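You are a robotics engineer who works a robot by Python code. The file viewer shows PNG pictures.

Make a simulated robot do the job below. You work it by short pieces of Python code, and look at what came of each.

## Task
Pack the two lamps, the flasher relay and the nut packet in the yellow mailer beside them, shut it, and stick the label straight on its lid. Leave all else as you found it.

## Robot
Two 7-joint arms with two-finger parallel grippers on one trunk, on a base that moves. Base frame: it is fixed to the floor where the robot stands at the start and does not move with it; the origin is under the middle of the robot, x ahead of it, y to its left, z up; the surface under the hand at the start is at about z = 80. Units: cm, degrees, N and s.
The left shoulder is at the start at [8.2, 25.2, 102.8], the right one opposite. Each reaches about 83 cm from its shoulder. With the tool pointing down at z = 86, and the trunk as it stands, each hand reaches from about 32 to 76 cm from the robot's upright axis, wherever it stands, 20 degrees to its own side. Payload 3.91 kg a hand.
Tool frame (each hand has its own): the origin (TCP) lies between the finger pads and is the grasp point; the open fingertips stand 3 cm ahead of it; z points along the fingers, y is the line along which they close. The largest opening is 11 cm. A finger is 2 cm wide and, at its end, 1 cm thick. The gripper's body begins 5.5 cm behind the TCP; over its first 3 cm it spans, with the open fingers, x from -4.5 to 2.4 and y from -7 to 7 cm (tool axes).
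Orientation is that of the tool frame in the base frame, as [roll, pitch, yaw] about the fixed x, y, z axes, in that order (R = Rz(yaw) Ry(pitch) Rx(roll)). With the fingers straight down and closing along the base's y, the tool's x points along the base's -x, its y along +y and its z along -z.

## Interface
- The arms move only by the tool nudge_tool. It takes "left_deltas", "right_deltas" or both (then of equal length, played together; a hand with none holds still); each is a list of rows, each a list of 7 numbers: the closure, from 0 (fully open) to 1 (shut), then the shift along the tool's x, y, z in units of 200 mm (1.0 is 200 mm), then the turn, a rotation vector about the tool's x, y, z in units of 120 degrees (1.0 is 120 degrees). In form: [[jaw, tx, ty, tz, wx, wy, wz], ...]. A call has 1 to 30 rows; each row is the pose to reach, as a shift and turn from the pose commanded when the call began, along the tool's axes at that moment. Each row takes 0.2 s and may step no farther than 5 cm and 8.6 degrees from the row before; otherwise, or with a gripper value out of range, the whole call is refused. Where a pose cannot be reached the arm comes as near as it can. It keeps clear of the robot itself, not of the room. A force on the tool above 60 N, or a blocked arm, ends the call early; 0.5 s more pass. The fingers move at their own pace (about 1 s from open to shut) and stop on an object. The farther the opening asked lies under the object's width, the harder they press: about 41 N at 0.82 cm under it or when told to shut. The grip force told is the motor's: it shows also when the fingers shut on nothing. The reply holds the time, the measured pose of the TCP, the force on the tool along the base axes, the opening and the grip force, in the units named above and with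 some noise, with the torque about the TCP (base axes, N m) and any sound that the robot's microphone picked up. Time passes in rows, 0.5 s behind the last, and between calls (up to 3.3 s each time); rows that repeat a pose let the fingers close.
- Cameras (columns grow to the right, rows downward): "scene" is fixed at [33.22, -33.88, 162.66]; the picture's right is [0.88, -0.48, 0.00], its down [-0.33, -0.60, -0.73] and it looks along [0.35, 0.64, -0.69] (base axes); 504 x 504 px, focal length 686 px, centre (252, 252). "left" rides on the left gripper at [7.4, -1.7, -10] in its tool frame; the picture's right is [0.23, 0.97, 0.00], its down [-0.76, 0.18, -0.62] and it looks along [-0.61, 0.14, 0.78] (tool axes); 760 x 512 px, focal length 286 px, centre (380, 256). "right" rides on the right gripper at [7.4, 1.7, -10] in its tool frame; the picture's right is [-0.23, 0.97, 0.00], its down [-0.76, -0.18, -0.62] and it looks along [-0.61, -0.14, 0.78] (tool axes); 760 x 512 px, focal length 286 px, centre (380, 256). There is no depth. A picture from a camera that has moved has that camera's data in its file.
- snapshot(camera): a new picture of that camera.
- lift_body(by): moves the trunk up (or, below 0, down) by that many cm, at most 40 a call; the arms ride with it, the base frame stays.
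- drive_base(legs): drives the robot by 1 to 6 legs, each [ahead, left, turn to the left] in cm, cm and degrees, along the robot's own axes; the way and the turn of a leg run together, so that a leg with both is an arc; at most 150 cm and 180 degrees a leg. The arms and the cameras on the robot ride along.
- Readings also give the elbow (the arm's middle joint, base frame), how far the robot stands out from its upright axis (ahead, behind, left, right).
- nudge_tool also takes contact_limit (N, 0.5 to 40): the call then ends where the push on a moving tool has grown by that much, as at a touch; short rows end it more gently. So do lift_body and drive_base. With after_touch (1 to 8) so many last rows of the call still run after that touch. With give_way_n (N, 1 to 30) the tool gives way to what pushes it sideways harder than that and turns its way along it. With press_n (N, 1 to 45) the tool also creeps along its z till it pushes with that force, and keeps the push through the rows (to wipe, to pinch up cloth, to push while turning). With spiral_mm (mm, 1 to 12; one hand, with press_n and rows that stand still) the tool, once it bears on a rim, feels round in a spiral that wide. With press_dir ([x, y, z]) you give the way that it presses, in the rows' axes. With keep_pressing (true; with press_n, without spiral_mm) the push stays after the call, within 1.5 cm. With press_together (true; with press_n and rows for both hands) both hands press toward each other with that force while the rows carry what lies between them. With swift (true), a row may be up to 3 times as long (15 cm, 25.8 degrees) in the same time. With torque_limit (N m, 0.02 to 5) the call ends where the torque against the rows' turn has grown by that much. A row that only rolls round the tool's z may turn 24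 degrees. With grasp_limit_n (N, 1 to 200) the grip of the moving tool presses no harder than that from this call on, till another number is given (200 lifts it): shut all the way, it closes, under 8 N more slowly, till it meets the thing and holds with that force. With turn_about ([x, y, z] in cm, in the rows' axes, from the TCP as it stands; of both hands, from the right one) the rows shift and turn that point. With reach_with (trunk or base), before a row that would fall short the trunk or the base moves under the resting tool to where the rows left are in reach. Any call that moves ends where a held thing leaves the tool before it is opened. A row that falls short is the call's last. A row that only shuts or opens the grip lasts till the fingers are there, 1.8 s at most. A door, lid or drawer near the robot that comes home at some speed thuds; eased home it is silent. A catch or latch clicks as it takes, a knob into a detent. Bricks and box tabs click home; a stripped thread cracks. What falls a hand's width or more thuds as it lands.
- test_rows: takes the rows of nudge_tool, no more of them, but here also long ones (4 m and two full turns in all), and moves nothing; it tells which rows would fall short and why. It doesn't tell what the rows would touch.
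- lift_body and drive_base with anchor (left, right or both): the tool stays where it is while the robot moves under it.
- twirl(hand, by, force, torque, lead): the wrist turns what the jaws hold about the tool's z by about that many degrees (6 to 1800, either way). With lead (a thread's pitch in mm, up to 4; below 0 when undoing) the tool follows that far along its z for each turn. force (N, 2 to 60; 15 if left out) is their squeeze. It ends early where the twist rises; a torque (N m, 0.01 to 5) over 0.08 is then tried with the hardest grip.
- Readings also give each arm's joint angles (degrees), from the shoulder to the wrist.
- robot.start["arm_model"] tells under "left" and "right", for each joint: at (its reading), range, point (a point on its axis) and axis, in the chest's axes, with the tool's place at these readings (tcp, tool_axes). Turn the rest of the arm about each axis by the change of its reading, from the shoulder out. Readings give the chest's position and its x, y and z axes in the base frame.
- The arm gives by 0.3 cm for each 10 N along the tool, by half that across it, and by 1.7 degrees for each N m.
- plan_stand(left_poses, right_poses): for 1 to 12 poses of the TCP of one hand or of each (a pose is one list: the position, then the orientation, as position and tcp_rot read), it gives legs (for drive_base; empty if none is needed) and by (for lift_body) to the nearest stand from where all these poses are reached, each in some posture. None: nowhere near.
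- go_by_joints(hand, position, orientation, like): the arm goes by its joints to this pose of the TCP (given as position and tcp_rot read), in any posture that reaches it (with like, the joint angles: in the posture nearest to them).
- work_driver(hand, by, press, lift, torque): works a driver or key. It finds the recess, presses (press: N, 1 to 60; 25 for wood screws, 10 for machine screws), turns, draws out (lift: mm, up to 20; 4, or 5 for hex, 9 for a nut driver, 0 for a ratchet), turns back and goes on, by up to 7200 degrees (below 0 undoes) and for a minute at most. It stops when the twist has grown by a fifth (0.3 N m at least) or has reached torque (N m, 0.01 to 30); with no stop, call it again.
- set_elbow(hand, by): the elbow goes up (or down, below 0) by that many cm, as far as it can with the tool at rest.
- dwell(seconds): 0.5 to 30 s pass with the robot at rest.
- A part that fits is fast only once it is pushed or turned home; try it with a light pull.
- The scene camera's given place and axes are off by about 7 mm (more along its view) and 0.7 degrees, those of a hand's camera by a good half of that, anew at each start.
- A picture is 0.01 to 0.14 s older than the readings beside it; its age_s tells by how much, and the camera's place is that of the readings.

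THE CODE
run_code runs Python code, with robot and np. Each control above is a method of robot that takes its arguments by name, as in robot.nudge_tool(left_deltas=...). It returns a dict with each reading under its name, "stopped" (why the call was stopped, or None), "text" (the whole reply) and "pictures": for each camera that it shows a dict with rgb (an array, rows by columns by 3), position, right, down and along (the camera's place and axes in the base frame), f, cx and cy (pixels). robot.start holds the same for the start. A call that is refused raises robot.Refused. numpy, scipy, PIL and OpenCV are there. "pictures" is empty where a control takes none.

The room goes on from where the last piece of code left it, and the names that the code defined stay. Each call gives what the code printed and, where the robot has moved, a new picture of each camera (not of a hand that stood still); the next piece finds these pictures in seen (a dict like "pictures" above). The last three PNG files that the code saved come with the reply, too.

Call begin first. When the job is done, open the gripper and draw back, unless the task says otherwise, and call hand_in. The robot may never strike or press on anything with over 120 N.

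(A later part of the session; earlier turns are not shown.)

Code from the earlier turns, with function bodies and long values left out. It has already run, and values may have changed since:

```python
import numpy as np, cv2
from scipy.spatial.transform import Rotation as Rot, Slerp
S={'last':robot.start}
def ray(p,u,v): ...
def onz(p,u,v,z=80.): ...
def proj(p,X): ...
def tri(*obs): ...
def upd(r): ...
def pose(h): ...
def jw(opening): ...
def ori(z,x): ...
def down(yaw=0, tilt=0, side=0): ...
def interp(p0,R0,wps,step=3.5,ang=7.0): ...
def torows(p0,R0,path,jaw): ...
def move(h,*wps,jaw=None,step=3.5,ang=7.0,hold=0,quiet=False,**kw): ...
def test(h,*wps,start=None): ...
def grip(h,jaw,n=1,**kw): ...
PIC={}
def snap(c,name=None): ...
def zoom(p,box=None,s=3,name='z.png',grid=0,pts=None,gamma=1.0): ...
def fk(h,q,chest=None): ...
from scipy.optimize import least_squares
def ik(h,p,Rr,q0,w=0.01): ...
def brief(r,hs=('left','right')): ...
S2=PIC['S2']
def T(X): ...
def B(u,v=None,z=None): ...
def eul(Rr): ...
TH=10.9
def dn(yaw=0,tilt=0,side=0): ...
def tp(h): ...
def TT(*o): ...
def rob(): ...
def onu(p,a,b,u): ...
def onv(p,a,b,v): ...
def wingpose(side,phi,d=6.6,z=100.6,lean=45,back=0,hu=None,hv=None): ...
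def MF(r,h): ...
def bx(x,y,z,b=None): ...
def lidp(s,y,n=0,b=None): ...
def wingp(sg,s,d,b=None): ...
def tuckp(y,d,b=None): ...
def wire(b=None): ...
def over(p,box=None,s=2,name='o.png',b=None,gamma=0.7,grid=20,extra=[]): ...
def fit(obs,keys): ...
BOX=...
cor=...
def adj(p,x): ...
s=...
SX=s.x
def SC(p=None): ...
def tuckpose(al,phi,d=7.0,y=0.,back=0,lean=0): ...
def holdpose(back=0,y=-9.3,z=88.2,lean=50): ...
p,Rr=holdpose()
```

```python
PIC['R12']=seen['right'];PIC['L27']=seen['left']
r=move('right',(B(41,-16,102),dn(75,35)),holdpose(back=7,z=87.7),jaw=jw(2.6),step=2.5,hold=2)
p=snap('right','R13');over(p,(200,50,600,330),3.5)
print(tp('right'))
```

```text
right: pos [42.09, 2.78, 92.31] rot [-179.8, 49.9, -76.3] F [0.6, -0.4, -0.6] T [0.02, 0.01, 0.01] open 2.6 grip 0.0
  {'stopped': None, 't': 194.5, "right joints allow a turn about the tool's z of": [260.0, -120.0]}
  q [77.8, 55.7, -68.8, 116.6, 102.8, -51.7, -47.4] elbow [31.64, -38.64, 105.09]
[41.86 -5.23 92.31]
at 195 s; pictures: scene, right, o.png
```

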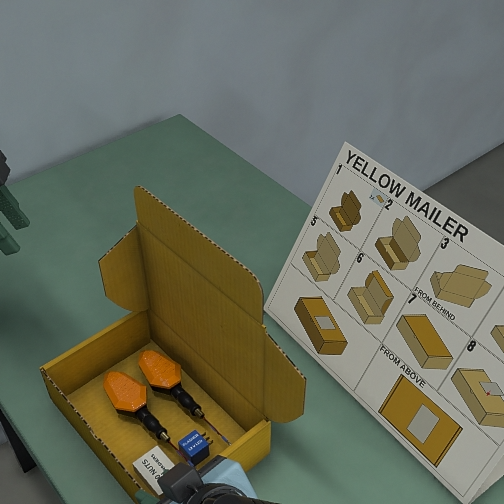

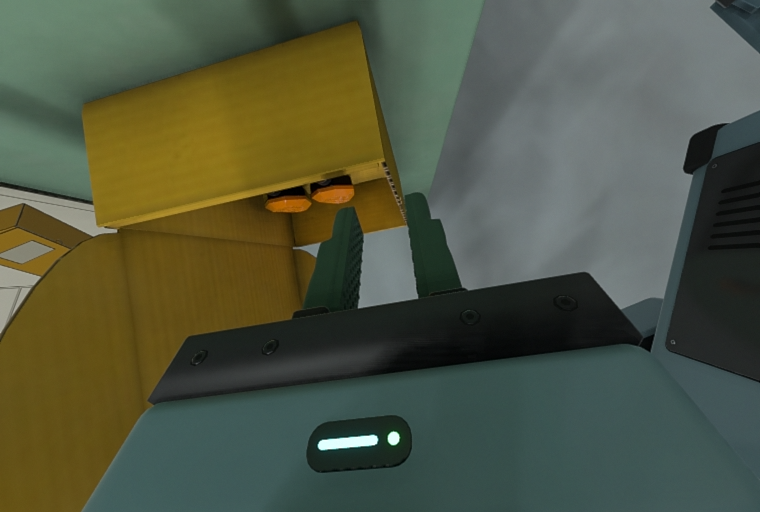

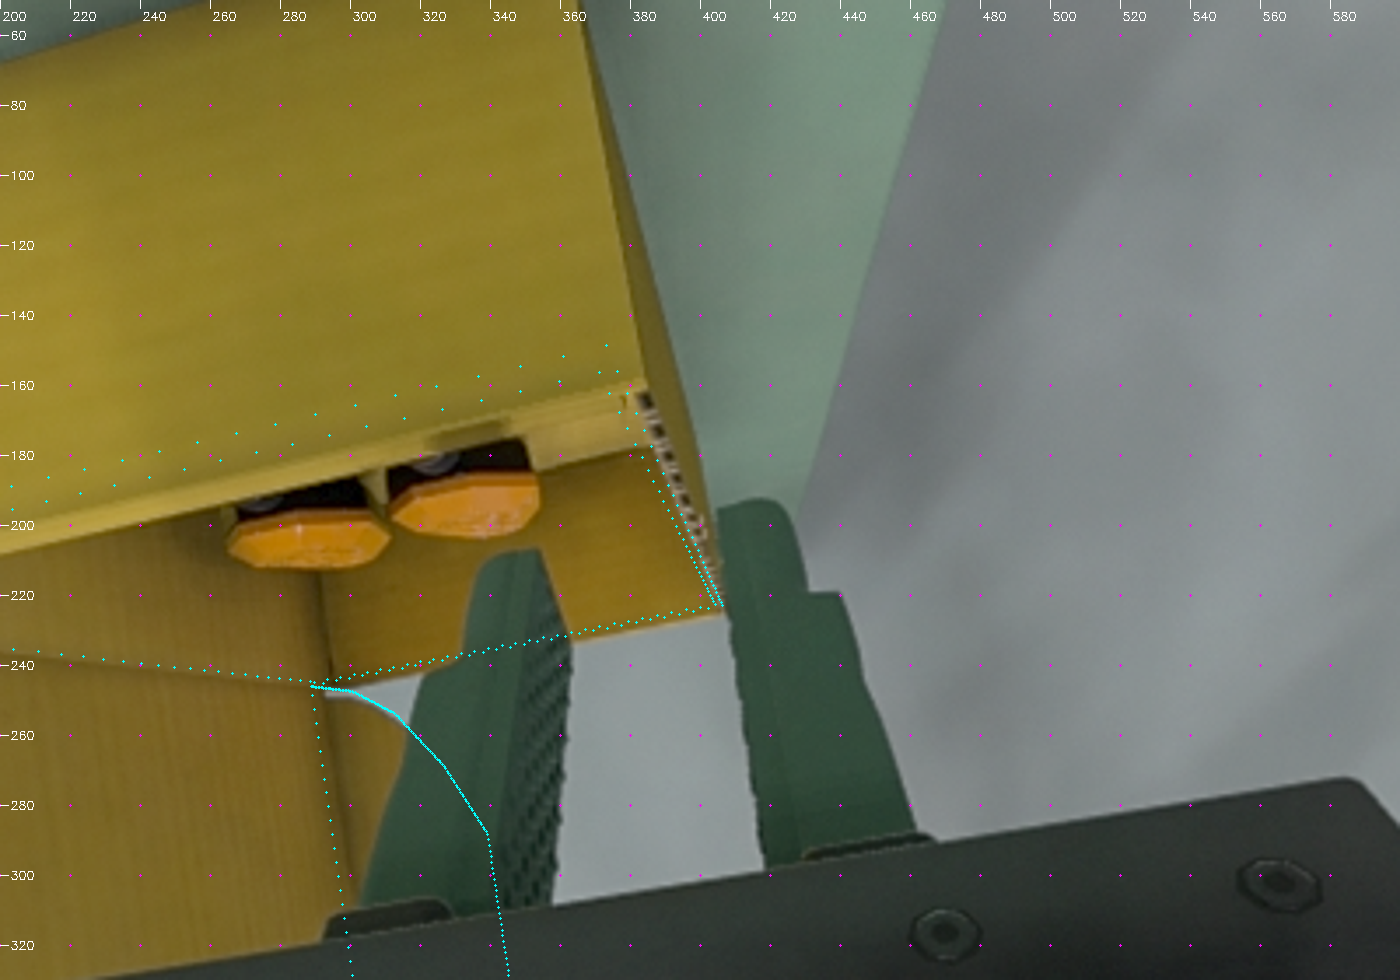

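```python
def boxc(X,b=None):
    b=b or BOX;t=T(X)-[b['u'],b['v'],0];return Rot.from_euler('z',-b['yaw'],degrees=True).apply(t)
R13=PIC['R13']
print(boxc(onz(R13,384,164,87.6)),boxc(onz(R13,394,192,87.6)),boxc(onz(R13,358,21,80.1)),boxc(onz(R13,83,104,80.1)))
p,Rr=holdpose(z=87.7);p=p+B(-0.15,0,0)
r=move('right',(p,Rr),step=1.5,contact_limit=4,hold=1)
if not r['stopped']:
    r=grip('right',1.0,n=3,grasp_limit_n=15)
test('left',(B(48,26,116),dn(-60,10,10)),tuckpose(91,0,back=6),tuckpose(91,0),tuckpose(91,30),tuckpose(91,60),tuckpose(91,90),tuckpose(110,120),tuckpose(125,138))
```

```text
[-17.7  -11.54  87.6 ] [-17.6   -5.03  87.6 ] [-17.74 -12.41  80.1 ] [ -0.15 -12.47  80.1 ]
 right: pos [40.48, 7.96, 87.49] rot [179.9, 49.8, -76.4] F [0.1, -0.5, -0.3] T [0.01, -0.01, -0.02] open 2.6 grip 0.1
  {'stopped': None, 't': 197.7, "right joints allow a turn about the tool's z of": [210.0, -130.0]}
  q [74.6, 47.0, -73.1, 113.7, 92.1, -47.1, -42.0] elbow [32.74, -35.05, 101.76]
 right: pos [40.51, 7.94, 87.51] rot [-179.9, 49.7, -76.2] F [-0.5, 0.0, -0.5] T [-0.02, -0.01, -0.05] open 0.29 grip 16.8
  {'stopped': None, 't': 200.3, "right joints allow a turn about the tool's z of": [210.0, -130.0]}
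  q [74.6, 47.0, -73.0, 113.6, 92.3, -47.2, -42.3] elbow [32.74, -35.05, 101.76]
every row is in reach
at 200 s; pictures: scene, right
```

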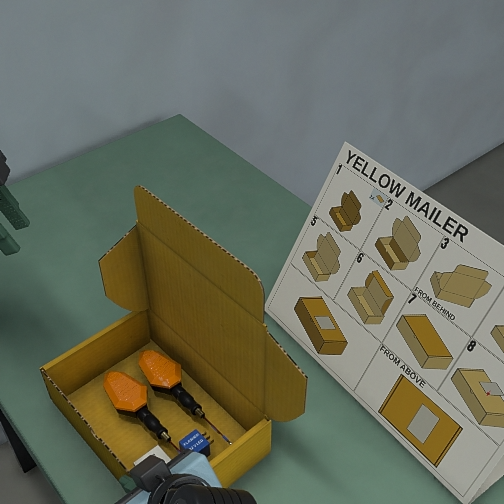

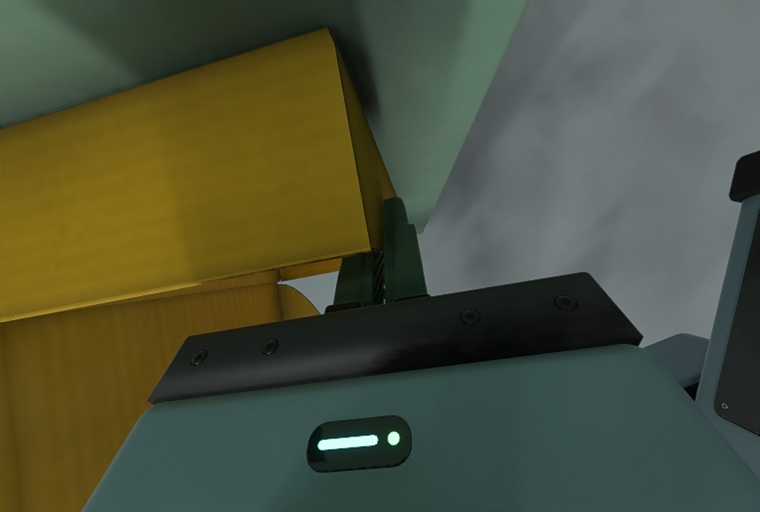

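```python
r=move('left',(B(45,30,117),dn(-60,10,15)),(B(52,18,118),dn(-80,5,10)),tuckpose(91,0,back=6,y=1),step=2.5,hold=2)
p=snap('left','L28');over(p,(200,30,560,330),3.5)
print(tp('left'))
```

```text
left: pos [55.77, 21.99, 117.72] rot [-178.9, -0.2, 103.6] F [-1.0, 0.2, -0.1] T [0.0, -0.02, 0.01] open 3.98 grip 0.1
  {'stopped': None, 't': 204.0, "left joints allow a turn about the tool's z of": [130.0, -220.0]}
  q [132.7, 2.3, -88.8, 47.5, 104.1, -105.3, -40.2] elbow [30.46, 37.15, 128.38]
[ 58.92  11.05 117.72]
at 204 s; pictures: scene, left, o.png
```

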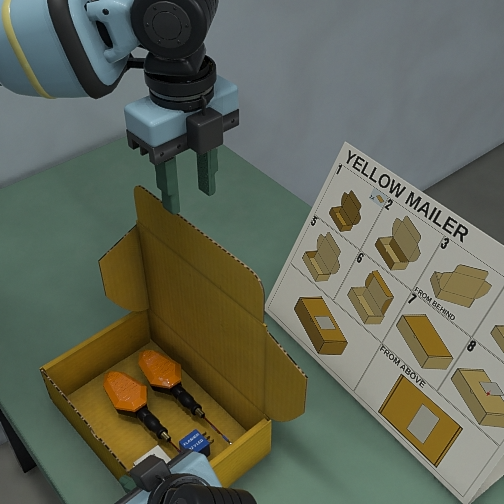

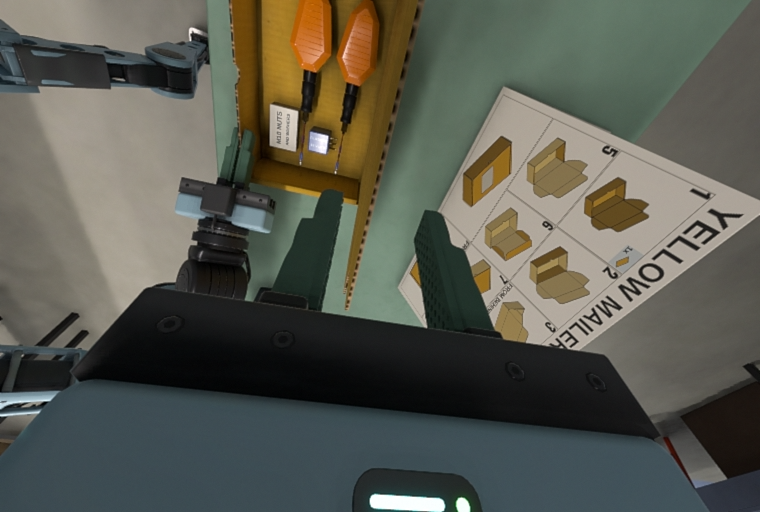

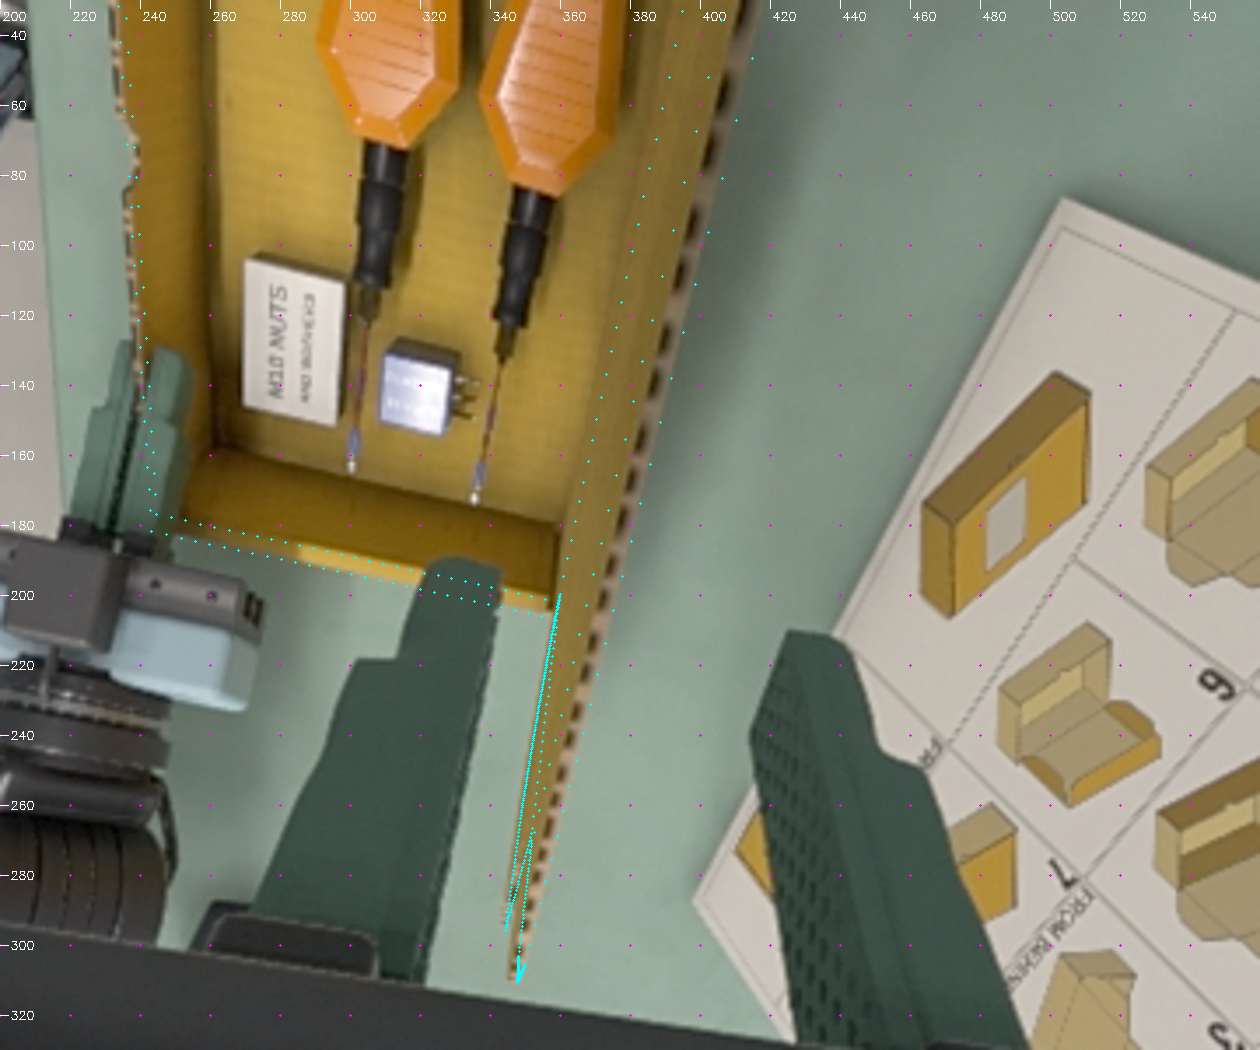

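```python
BOX['al']=90.4
TK=lambda al,ph,back=0: tuckpose(al,ph,d=6.6,y=1,back=back)
r=move('left',TK(90.4,0),step=1.5,contact_limit=4,hold=1)
r=grip('left',1.0,n=3,grasp_limit_n=10)
def rep(tag):
    r=S['last'];print(tag,tp('left'),'FL',MF(r,'left'),'TL',T(r['left_wrist_torque']),'FR',MF(r,'right'),r['left_opening'],r['left_joint angles'],T(r['left_elbow']))
    return r['stopped'] or np.linalg.norm(MF(r,'left'))>9
prev=(90.4,0)
for al,ph in[(91,15),(92,30),(94,45),(96,60),(99,75),(104,90)]:
    r=move('left',TK((al+prev[0])/2,(ph+prev[1])/2),TK(al,ph),ang=4,hold=2,quiet=True);prev=(al,ph)
    if rep((al,ph)):break
```

```text
left: pos [55.35, 22.06, 111.13] rot [-179.3, 0.1, 103.7] F [0.8, -0.1, 0.0] T [0.02, 0.03, 0.0] open 3.98 grip 0.0
  {'stopped': None, 't': 207.0, "left joints allow a turn about the tool's z of": [130.0, -210.0]}
  q [126.8, 7.1, -90.5, 58.9, 101.9, -98.4, -34.9] elbow [30.85, 40.09, 125.29]
 left: pos [55.22, 21.99, 111.23] rot [-179.5, -0.3, 103.7] F [0.2, 0.4, 0.1] T [0.01, 0.01, 0.03] open 0.2 grip 9.9
  {'stopped': None, 't': 209.9, "left joints allow a turn about the tool's z of": [130.0, -210.0]}
  q [126.9, 7.1, -90.6, 59.2, 101.7, -98.4, -34.6] elbow [31.05, 39.95, 125.57]
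(91, 15) [ 57.07  11.   111.22] FL [-1.21 -3.08  1.75] TL [-0.02  0.33  0.  ] FR [1.54 1.22 0.92] 0.28 [128.6, 14.3, -91.8, 79.5, 91.9, -89.4, -22.3] [ 36.99  37.96 126.12]
(92, 30) [ 55.71  11.29 110.19] FL [-1.77 -2.89  1.23] TL [-0.04  0.35  0.05] FR [ 1.63  1.69 -0.39] 0.29 [130.2, 18.4, -95.8, 95.1, 79.3, -82.9, -9.6] [ 36.17  40.09 127.15]
(94, 45) [ 55.16  11.28 109.7 ] FL [-2.25 -0.68 -0.3 ] TL [-0.2   0.47 -0.02] FR [ 1.64  0.85 -0.34] 0.44 [130.8, 19.6, -99.4, 105.2, 64.4, -81.5, 1.8] [ 36.02  40.54 127.01]
(96, 60) [ 54.82  11.07 108.48] FL [-1.9   1.17 -0.2 ] TL [-0.03  0.37 -0.07] FR [ 1.54 -0.38 -0.61] 0.38 [130.6, 18.4, -105.3, 112.2, 48.1, -83.5, 13.3] [ 36.43  39.95 126.76]
(99, 75) [ 54.82  10.92 107.1 ] FL [-1.95  2.22  0.58] TL [-0.01  0.26 -0.04] FR [ 1.28 -0.4  -0.1 ] 0.33 [131.0, 16.1, -111.6, 116.1, 33.2, -88.0, 22.8] [ 36.93  38.87 125.81]
(104, 90) [ 56.13  11.05 105.99] FL [-2.    0.3   0.46] TL [-0.01  0.23  0.01] FR [1.99 0.15 0.39] 0.32 [128.2, 14.3, -116.7, 114.8, 20.5, -91.2, 27.7] [ 37.62  38.11 124.08]
at 218 s; pictures: scene, left
```

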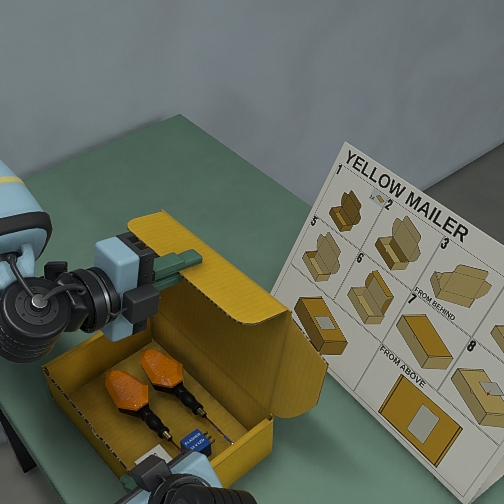

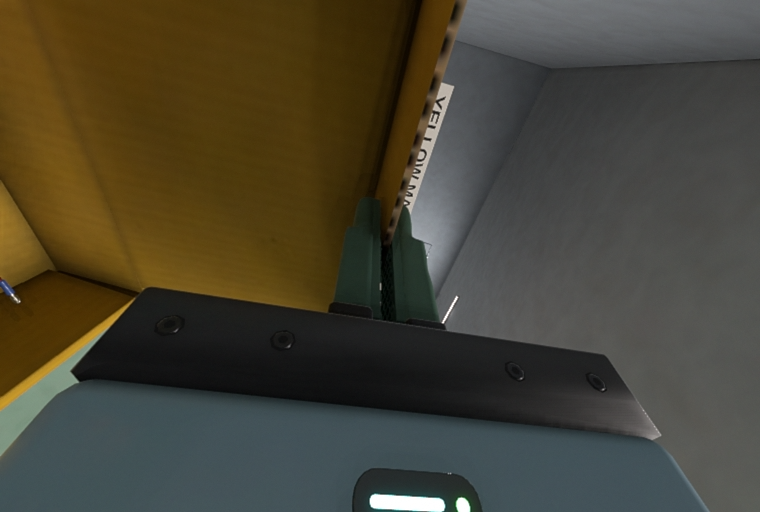

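```python
s=SC(seen['scene']);PIC['S29']=s
b=dict(BOX,al=104,tk=90)
over(s,(20,180,350,504),4,'s.png',b=b)
```

```text
at 218 s; pictures: s.png
```

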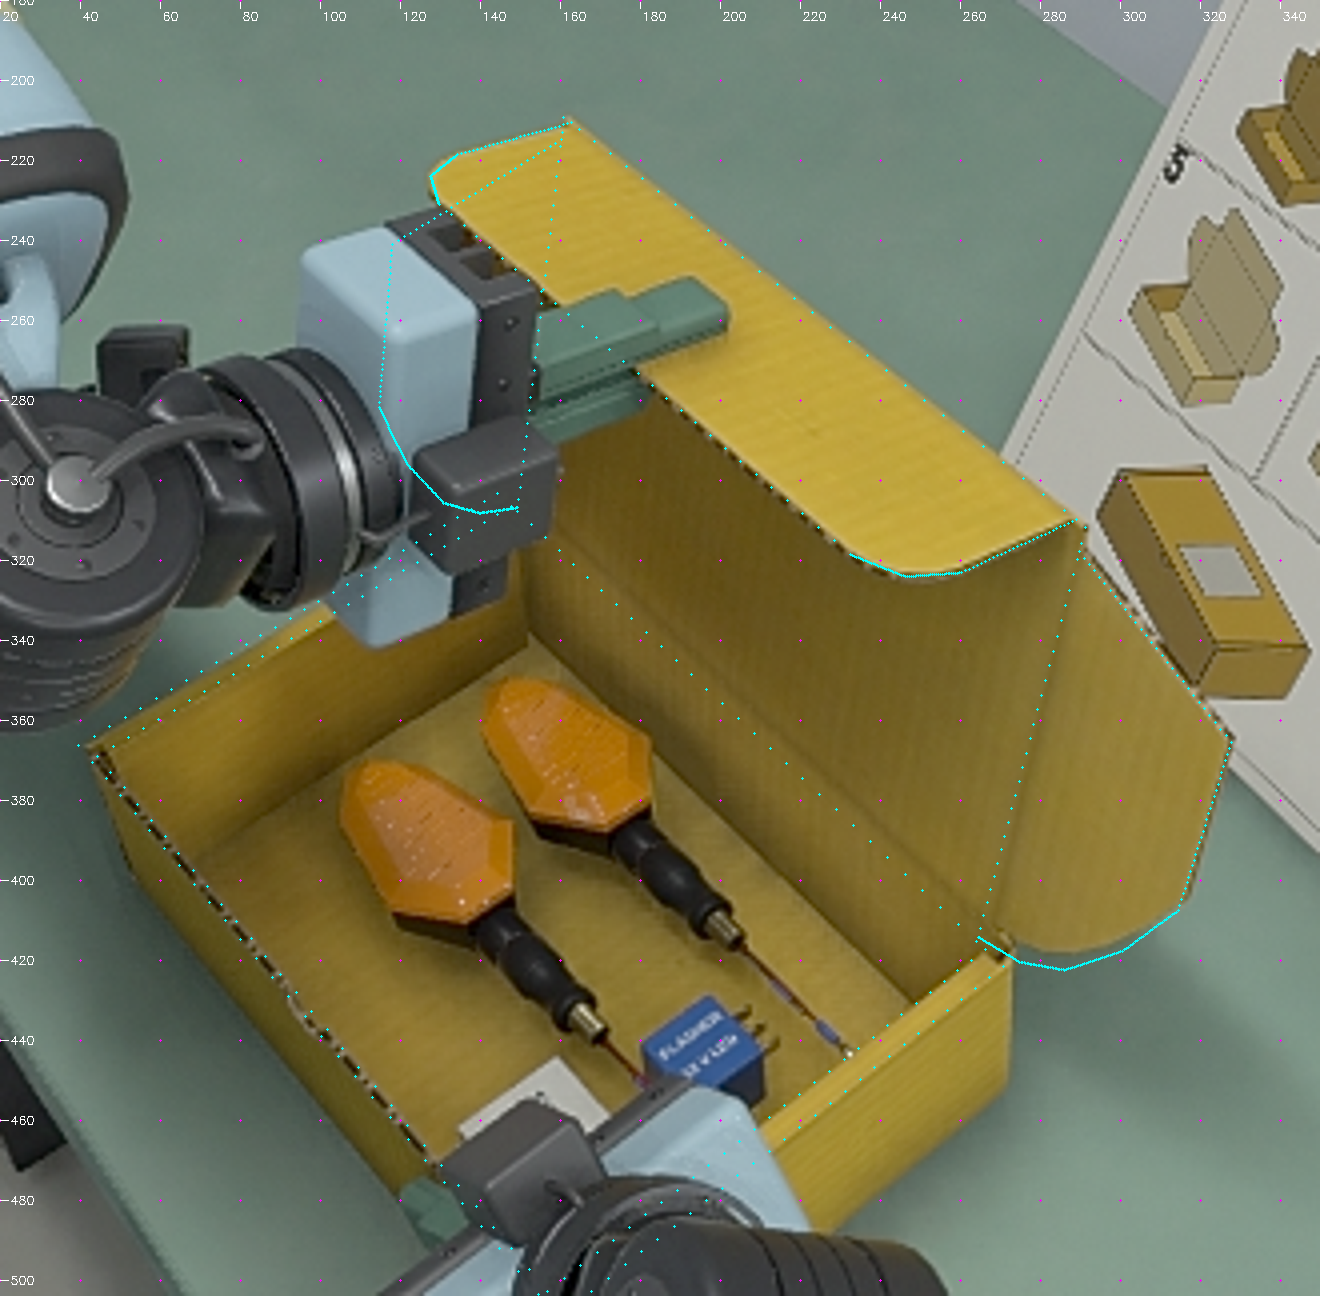

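```python
r=grip('left',1.0,n=2,grasp_limit_n=18)
BOX['u']+=0.2
prev=(103.5,89.5)
for al,ph in[(112,100),(120,110),(127,120),(133,130),(138,140)]:
    r=move('left',TK((al+prev[0])/2,(ph+prev[1])/2),TK(al,ph),step=1,ang=4,hold=2,quiet=True);prev=(al,ph)
    if rep((al,ph)):break
s=SC();over(s,(20,180,400,504),3.5,'s.png',b=dict(BOX,al=al,tk=ph))
```

```text
left: pos [52.98, 21.5, 105.95] rot [104.1, 0.2, 103.6] F [-0.7, -1.9, -0.1] T [-0.04, 0.3, 0.07] open 0.28 grip 15.8
  {'stopped': None, 't': 218.6, "left joints allow a turn about the tool's z of": [120.0, -230.0]}
  q [128.1, 14.4, -116.6, 115.0, 20.5, -91.3, 27.8] elbow [29.72, 44.23, 123.91]
(112, 100) [ 58.57  11.02 104.93] FL [-1.83 -2.39  1.05] TL [-0.1   0.2  -0.03] FR [2.45 0.59 1.44] 0.26 [125.9, 13.4, -119.2, 109.6, 16.4, -88.2, 28.5] [ 37.86  37.37 123.13]
(120, 110) [ 60.59  11.32 103.67] FL [-1.28 -6.42  3.81] TL [-0.02 -0.02  0.07] FR [3.21 1.65 1.31] 0.26 [123.6, 12.7, -120.7, 105.1, 12.1, -86.4, 29.8] [ 38.05  36.8  121.89]
(127, 120) [ 62.36  11.48 102.17] FL [ 1.23 -5.51  7.1 ] TL [ 0.02 -0.19 -0.14] FR [2.79 1.87 0.49] 0.26 [121.1, 11.1, -123.0, 99.9, 8.0, -84.8, 31.9] [ 38.51  36.01 120.52]
at 222 s; pictures: scene, left, s.png
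```

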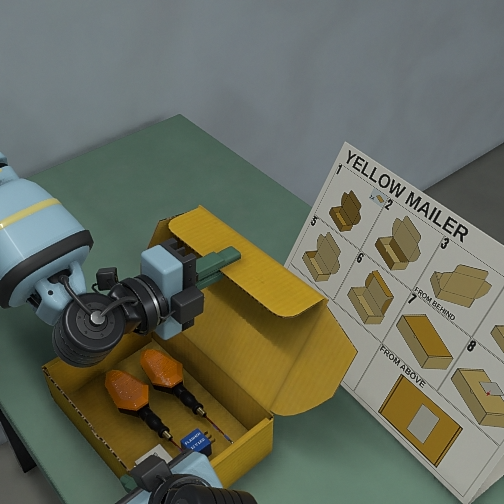

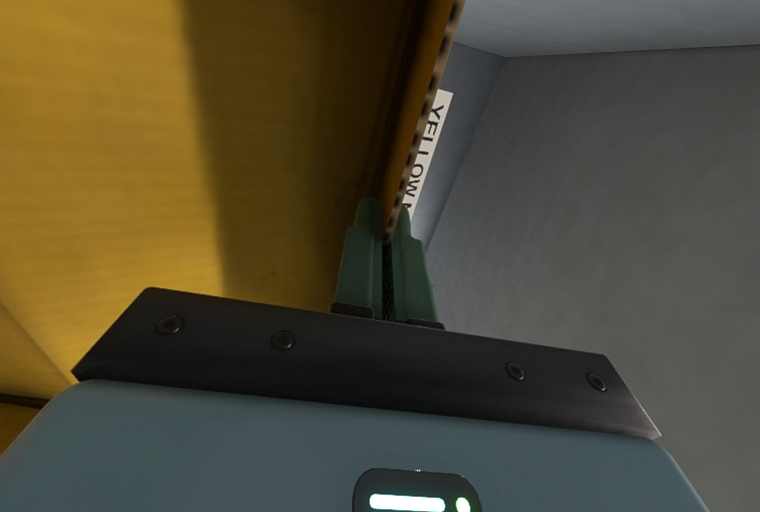

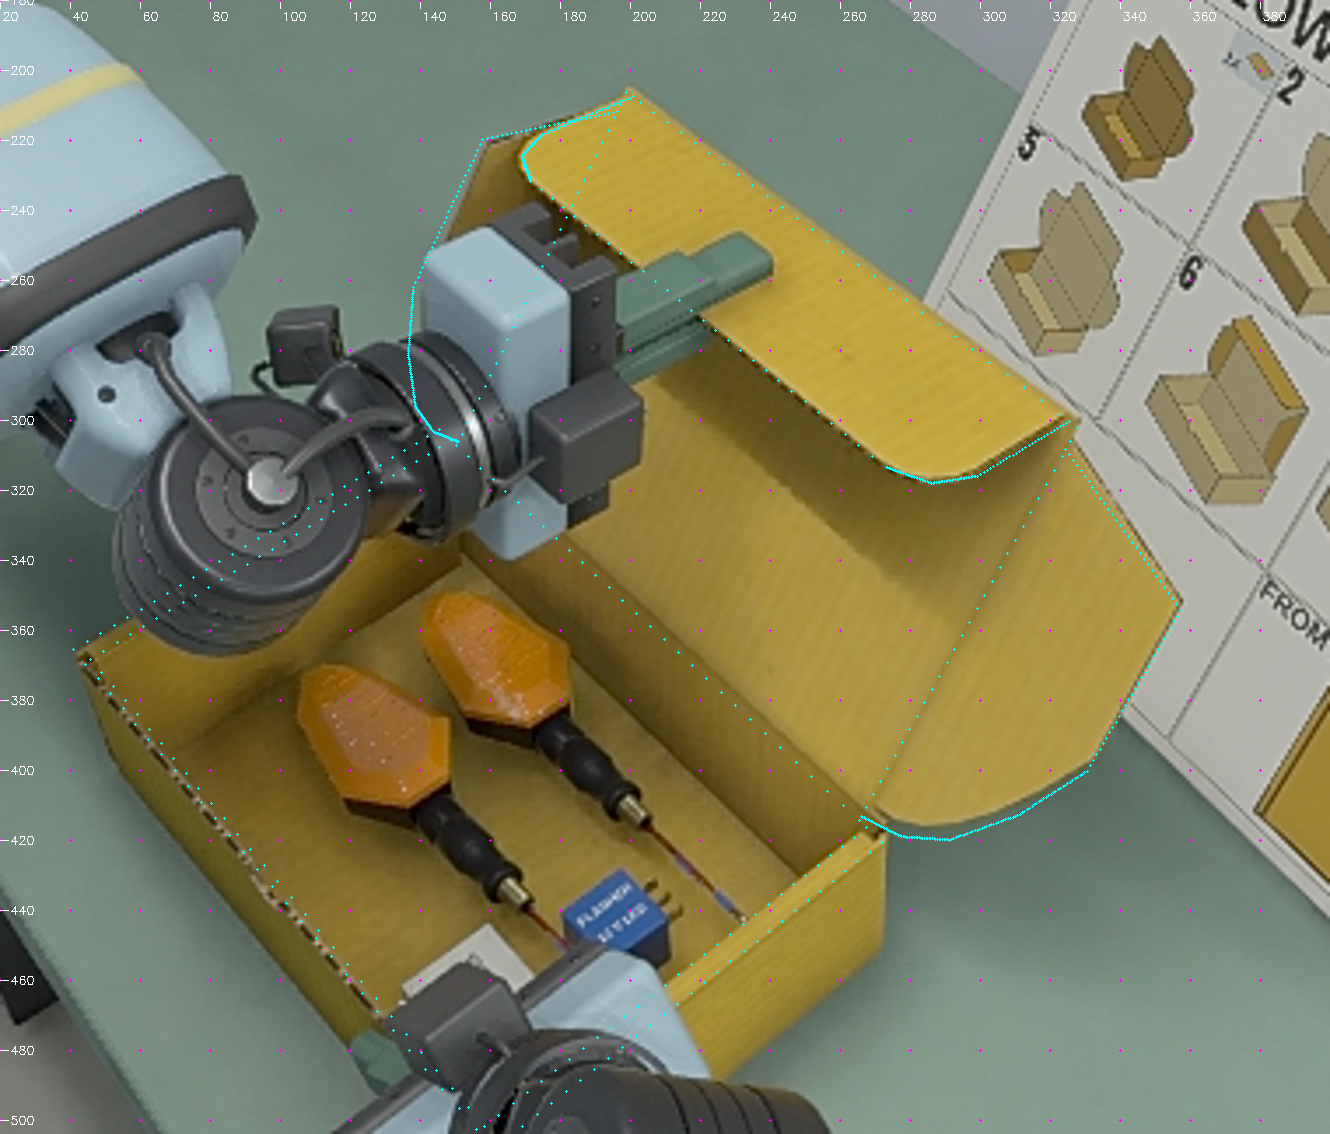

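```python
off=np.zeros(3)
def TKo(al,ph): p,Rr=TK(al,ph);return p+B(off),Rr
def relieve(al,g=0.035):
    global off
    F=MF(S['last'],'left');e=np.array([-np.cos(np.radians(al)),0,np.sin(np.radians(al))])
    off=off+g*((F@e)*e+np.array([0,F[1],0]))
relieve(127)
r=move('left',TKo(127,120),hold=3,quiet=True);rep('relief');relieve(127)
prev=(127,120)
for al,ph in[(130,125),(133,130),(136,135),(138,139),(140,142)]:
    r=move('left',TKo(al,ph),step=0.6,ang=2,hold=3,quiet=True);prev=(al,ph)
    if rep((al,ph)):break
    relieve(al)
print(off)
s=SC();over(s,(20,180,400,504),3.5,'s.png',b=dict(BOX,al=al,tk=ph))
```

```text
relief [ 62.45  11.37 102.17] FL [ 1.   -2.06  5.35] TL [ 0.01 -0.15  0.01] FR [2.92 0.79 0.17] 0.26 [121.1, 11.1, -122.8, 99.8, 8.3, -84.6, 31.7] [ 38.51  36.01 120.52]
(130, 125) [ 63.04  11.43 101.57] FL [-0.09  1.86  4.5 ] TL [-0.01 -0.11 -0.09] FR [2.96 0.35 0.52] 0.26 [119.8, 10.4, -123.7, 97.6, 5.9, -84.5, 32.7] [ 38.46  35.65 119.51]
(133, 130) [ 63.77  11.25 100.76] FL [-1.66  4.89  3.  ] TL [ 0.    0.07 -0.18] FR [ 3.36 -0.57  1.09] 0.26 [118.4, 9.5, -124.5, 94.9, 3.5, -84.0, 33.6] [ 38.51  35.03 118.97]
(136, 135) [64.53 11.33 99.91] FL [-2.83  1.29  1.51] TL [-0.05  0.17  0.01] FR [3.03 0.42 1.28] 0.26 [116.5, 8.6, -125.6, 91.9, 0.5, -84.0, 35.1] [ 38.37  34.82 117.65]
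(138, 139) [64.87 11.37 99.43] FL [-3.04 -0.7   1.24] TL [-0.05  0.17 -0.23] FR [3.1  0.82 1.42] 0.26 [115.2, 7.9, -126.4, 89.9, -2.0, -84.6, 36.3] [ 38.69  34.5  116.98]
(140, 142) [65.25 11.34 98.66] FL [-2.69 -4.41  1.42] TL [0.02 0.19 0.16] FR [3.69 1.37 1.04] 0.26 [113.9, 7.3, -127.0, 87.8, -3.8, -84.8, 37.3] [ 38.42  34.23 116.2 ]
[ 0.25 -0.16  0.35]
at 229 s; pictures: scene, left, s.png
```

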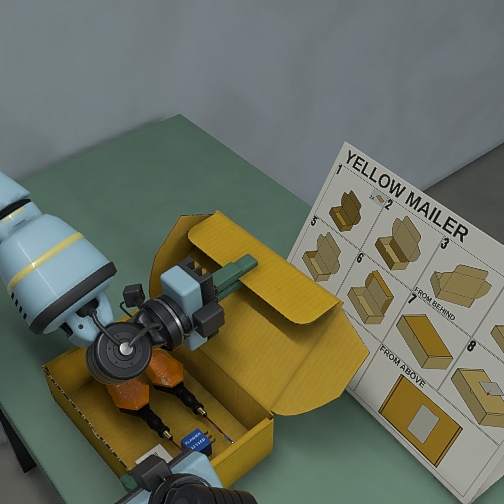

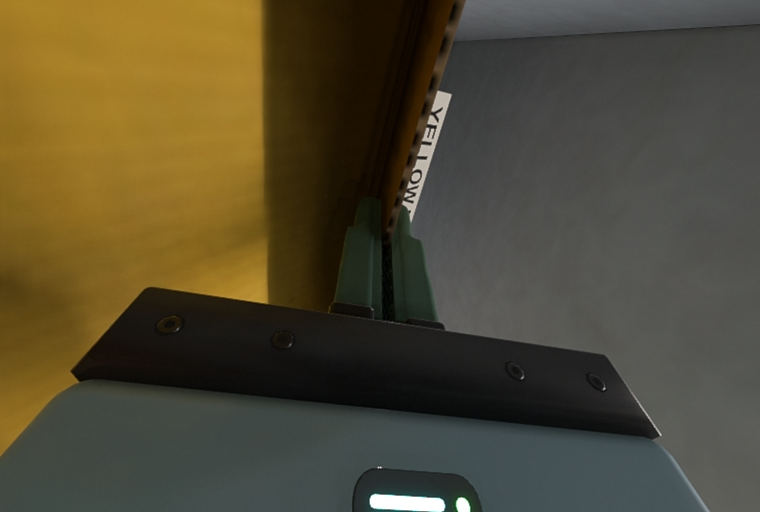

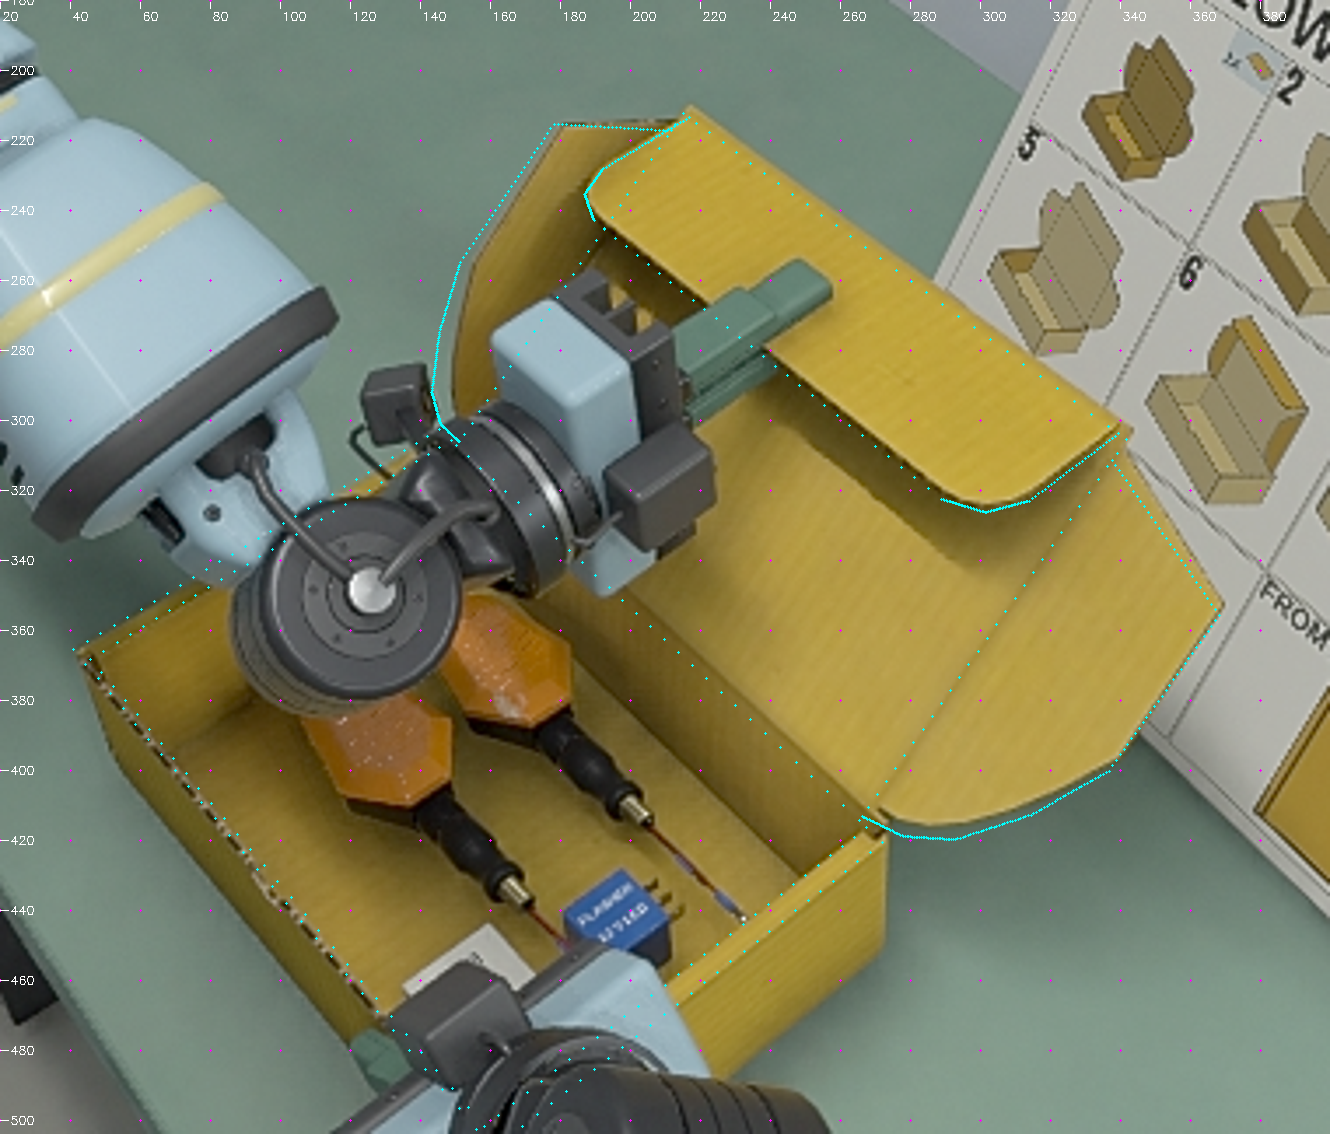

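```python
r=upd(robot.dwell(seconds=2))
for al,ph in[(135,137),(130,132),(125,126),(120,120),(115,114),(110,108)]:
    r=move('left',TKo(al,ph),step=0.8,ang=2,hold=3,quiet=True)
    if rep((al,ph)):break
    relieve(al,0.02)
r=grip('left',jw(4.5),n=4)
s=SC();PIC['S30']=s;over(s,(20,180,400,504),3.5,'s.png',b=dict(BOX,al=al,tk=ph))
```

```text
(135, 137) [64.29 11.45 99.73] FL [-2.63 -3.02 -0.07] TL [-0.02  0.25  0.13] FR [3.44 1.51 0.46] 0.26 [115.1, 8.3, -126.3, 91.3, -3.3, -86.7, 36.3] [ 38.57  34.89 117.  ]
(130, 132) [ 63.23  11.37 100.62] FL [-2.99 -0.34 -0.2 ] TL [-0.01  0.24  0.02] FR [2.75 1.06 0.46] 0.26 [116.2, 9.0, -125.5, 94.6, -2.6, -88.6, 35.2] [ 38.77  34.59 117.62]
(125, 126) [ 61.74  11.28 101.89] FL [-2.47 -0.38  0.02] TL [ 0.04  0.22 -0.01] FR [ 2.17 -0.46  0.61] 0.26 [117.8, 10.2, -124.1, 98.9, -0.9, -90.1, 33.6] [ 38.79  35.66 118.48]
(120, 120) [ 60.9   11.13 102.71] FL [-1.86  0.06  0.02] TL [ 0.03  0.31 -0.05] FR [ 2.01 -0.11  0.51] 0.26 [118.7, 10.8, -123.2, 101.7, 0.0, -91.6, 32.6] [ 38.62  36.13 119.04]
(115, 114) [ 59.19  10.89 103.48] FL [-0.89  2.26  0.27] TL [ 0.13  0.18 -0.23] FR [ 0.78 -1.8  -0.25] 0.26 [119.6, 11.5, -121.8, 105.5, 1.9, -93.8, 31.1] [ 38.25  36.2  119.4 ]
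(110, 108) [ 57.9   10.84 104.2 ] FL [-0.15  2.34  0.04] TL [ 0.09  0.2  -0.13] FR [-0.1  -2.21 -0.46] 0.26 [120.6, 11.7, -121.3, 108.6, 3.8, -95.8, 30.8] [ 38.19  36.53 120.6 ]
 left: pos [54.81, 21.58, 104.25] rot [91.9, 0.1, 103.7] F [0.3, -0.3, -0.3] T [0.02, 0.01, 0.02] open 4.46 grip 0.1
  {'stopped': None, 't': 239.3, "left joints allow a turn about the tool's z of": [230.0, -220.0]}
  q [120.6, 11.8, -121.2, 108.6, 3.6, -95.7, 30.9] elbow [30.72, 43.44, 120.62]
at 239 s; pictures: scene, left, s.png
```

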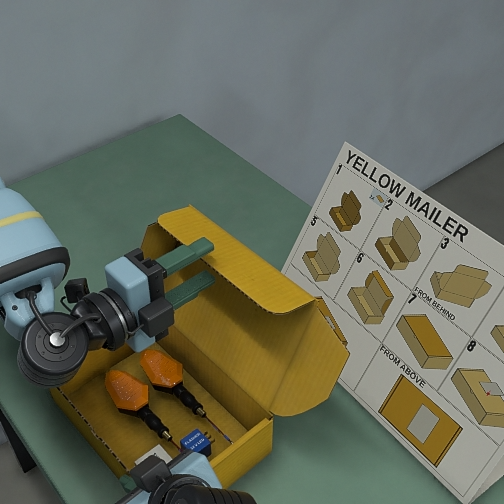

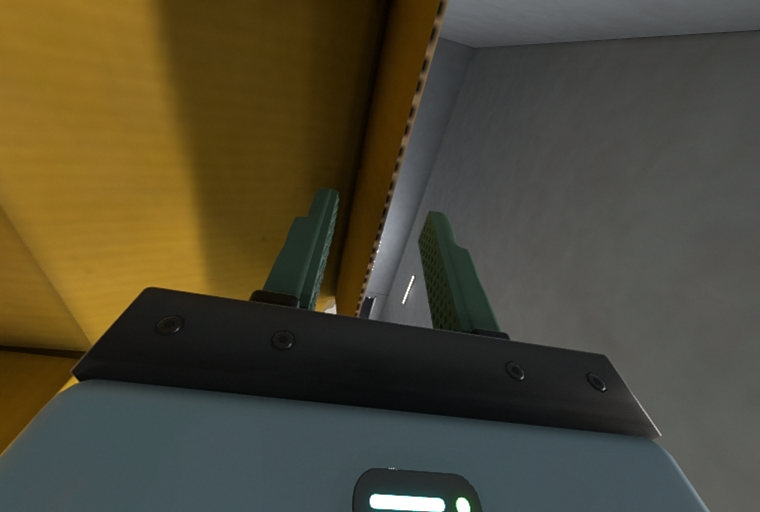

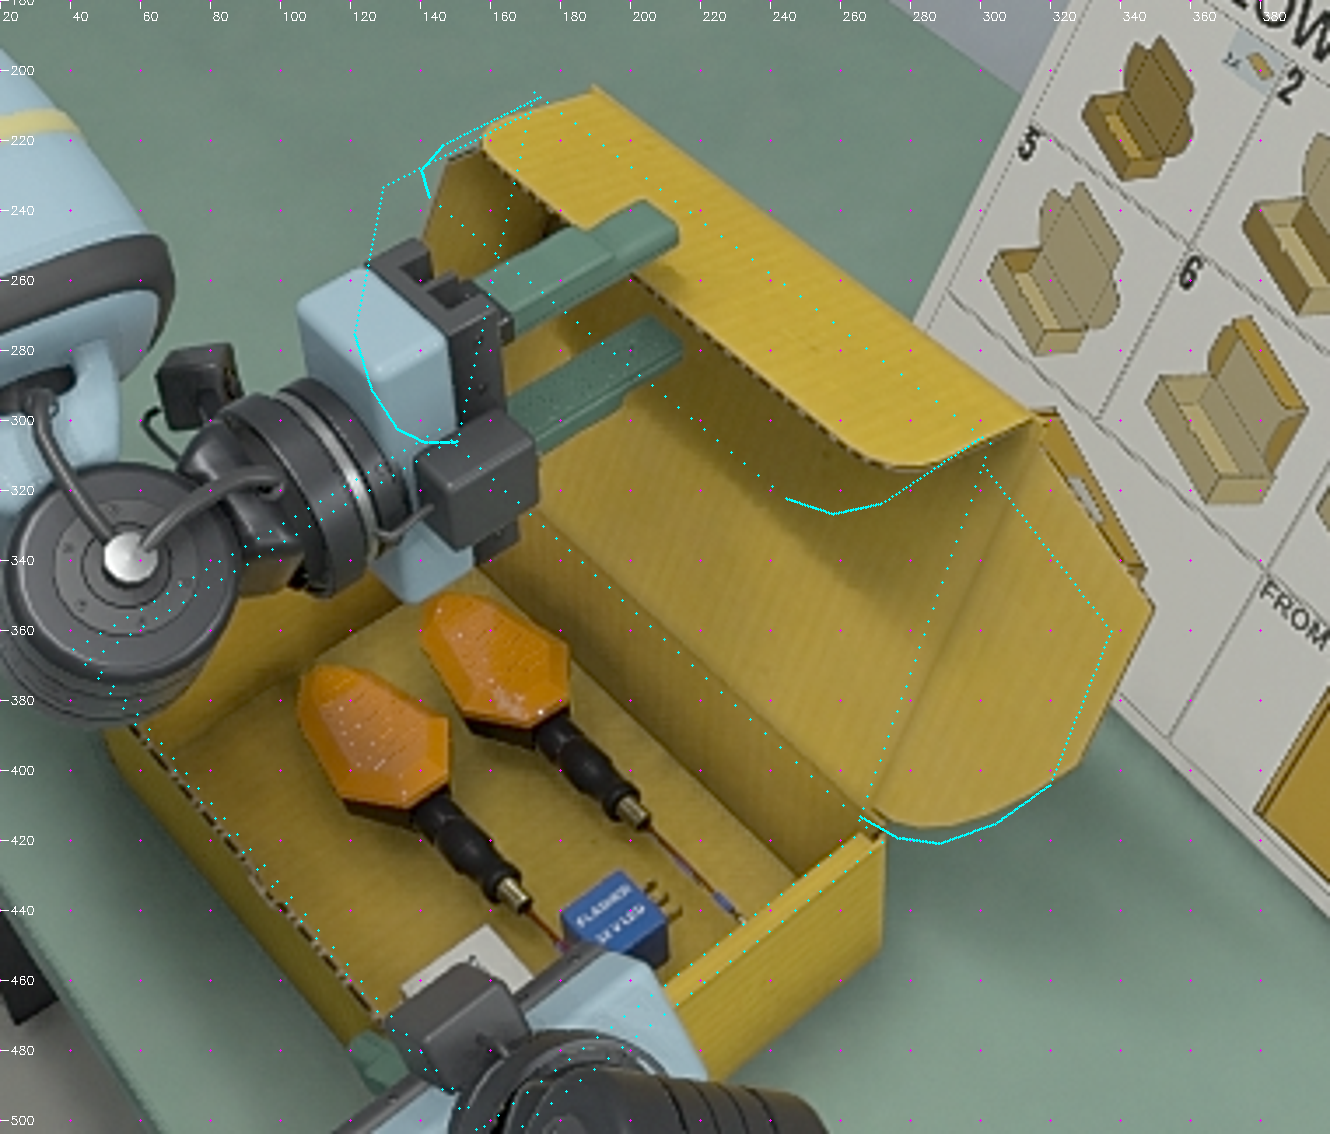

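```python
p,Rr=pose('left')
r=move('left',(p-Rr.apply([0,0,6]),Rr),step=2,quiet=True)
r=move('left',(B(50,22,111),dn(-87,10,55)),(B(53,34,111),dn(-87,30,20)),(B(60,37,106),dn(-87,45)),step=2.5,hold=2)
p=snap('left','L31');zoom(p,(240,30,560,330),4,'z.png',grid=20,gamma=0.7)
s=SC();PIC['S31']=s;zoom(s,(20,180,400,504),3.5,'s.png',grid=20,gamma=0.7)
```

```text
left: pos [51.84, 47.75, 106.16] rot [179.5, 45.2, 103.8] F [0.2, 0.0, 0.0] T [0.0, -0.01, -0.01] open 4.46 grip 0.1
  {'stopped': None, 't': 244.3, "left joints allow a turn about the tool's z of": [100.0, -260.0]}
  q [120.9, 49.7, -101.1, 65.7, 140.8, -75.5, -78.8] elbow [17.49, 60.29, 120.52]
at 244 s; pictures: scene, left, z.png, s.png
```

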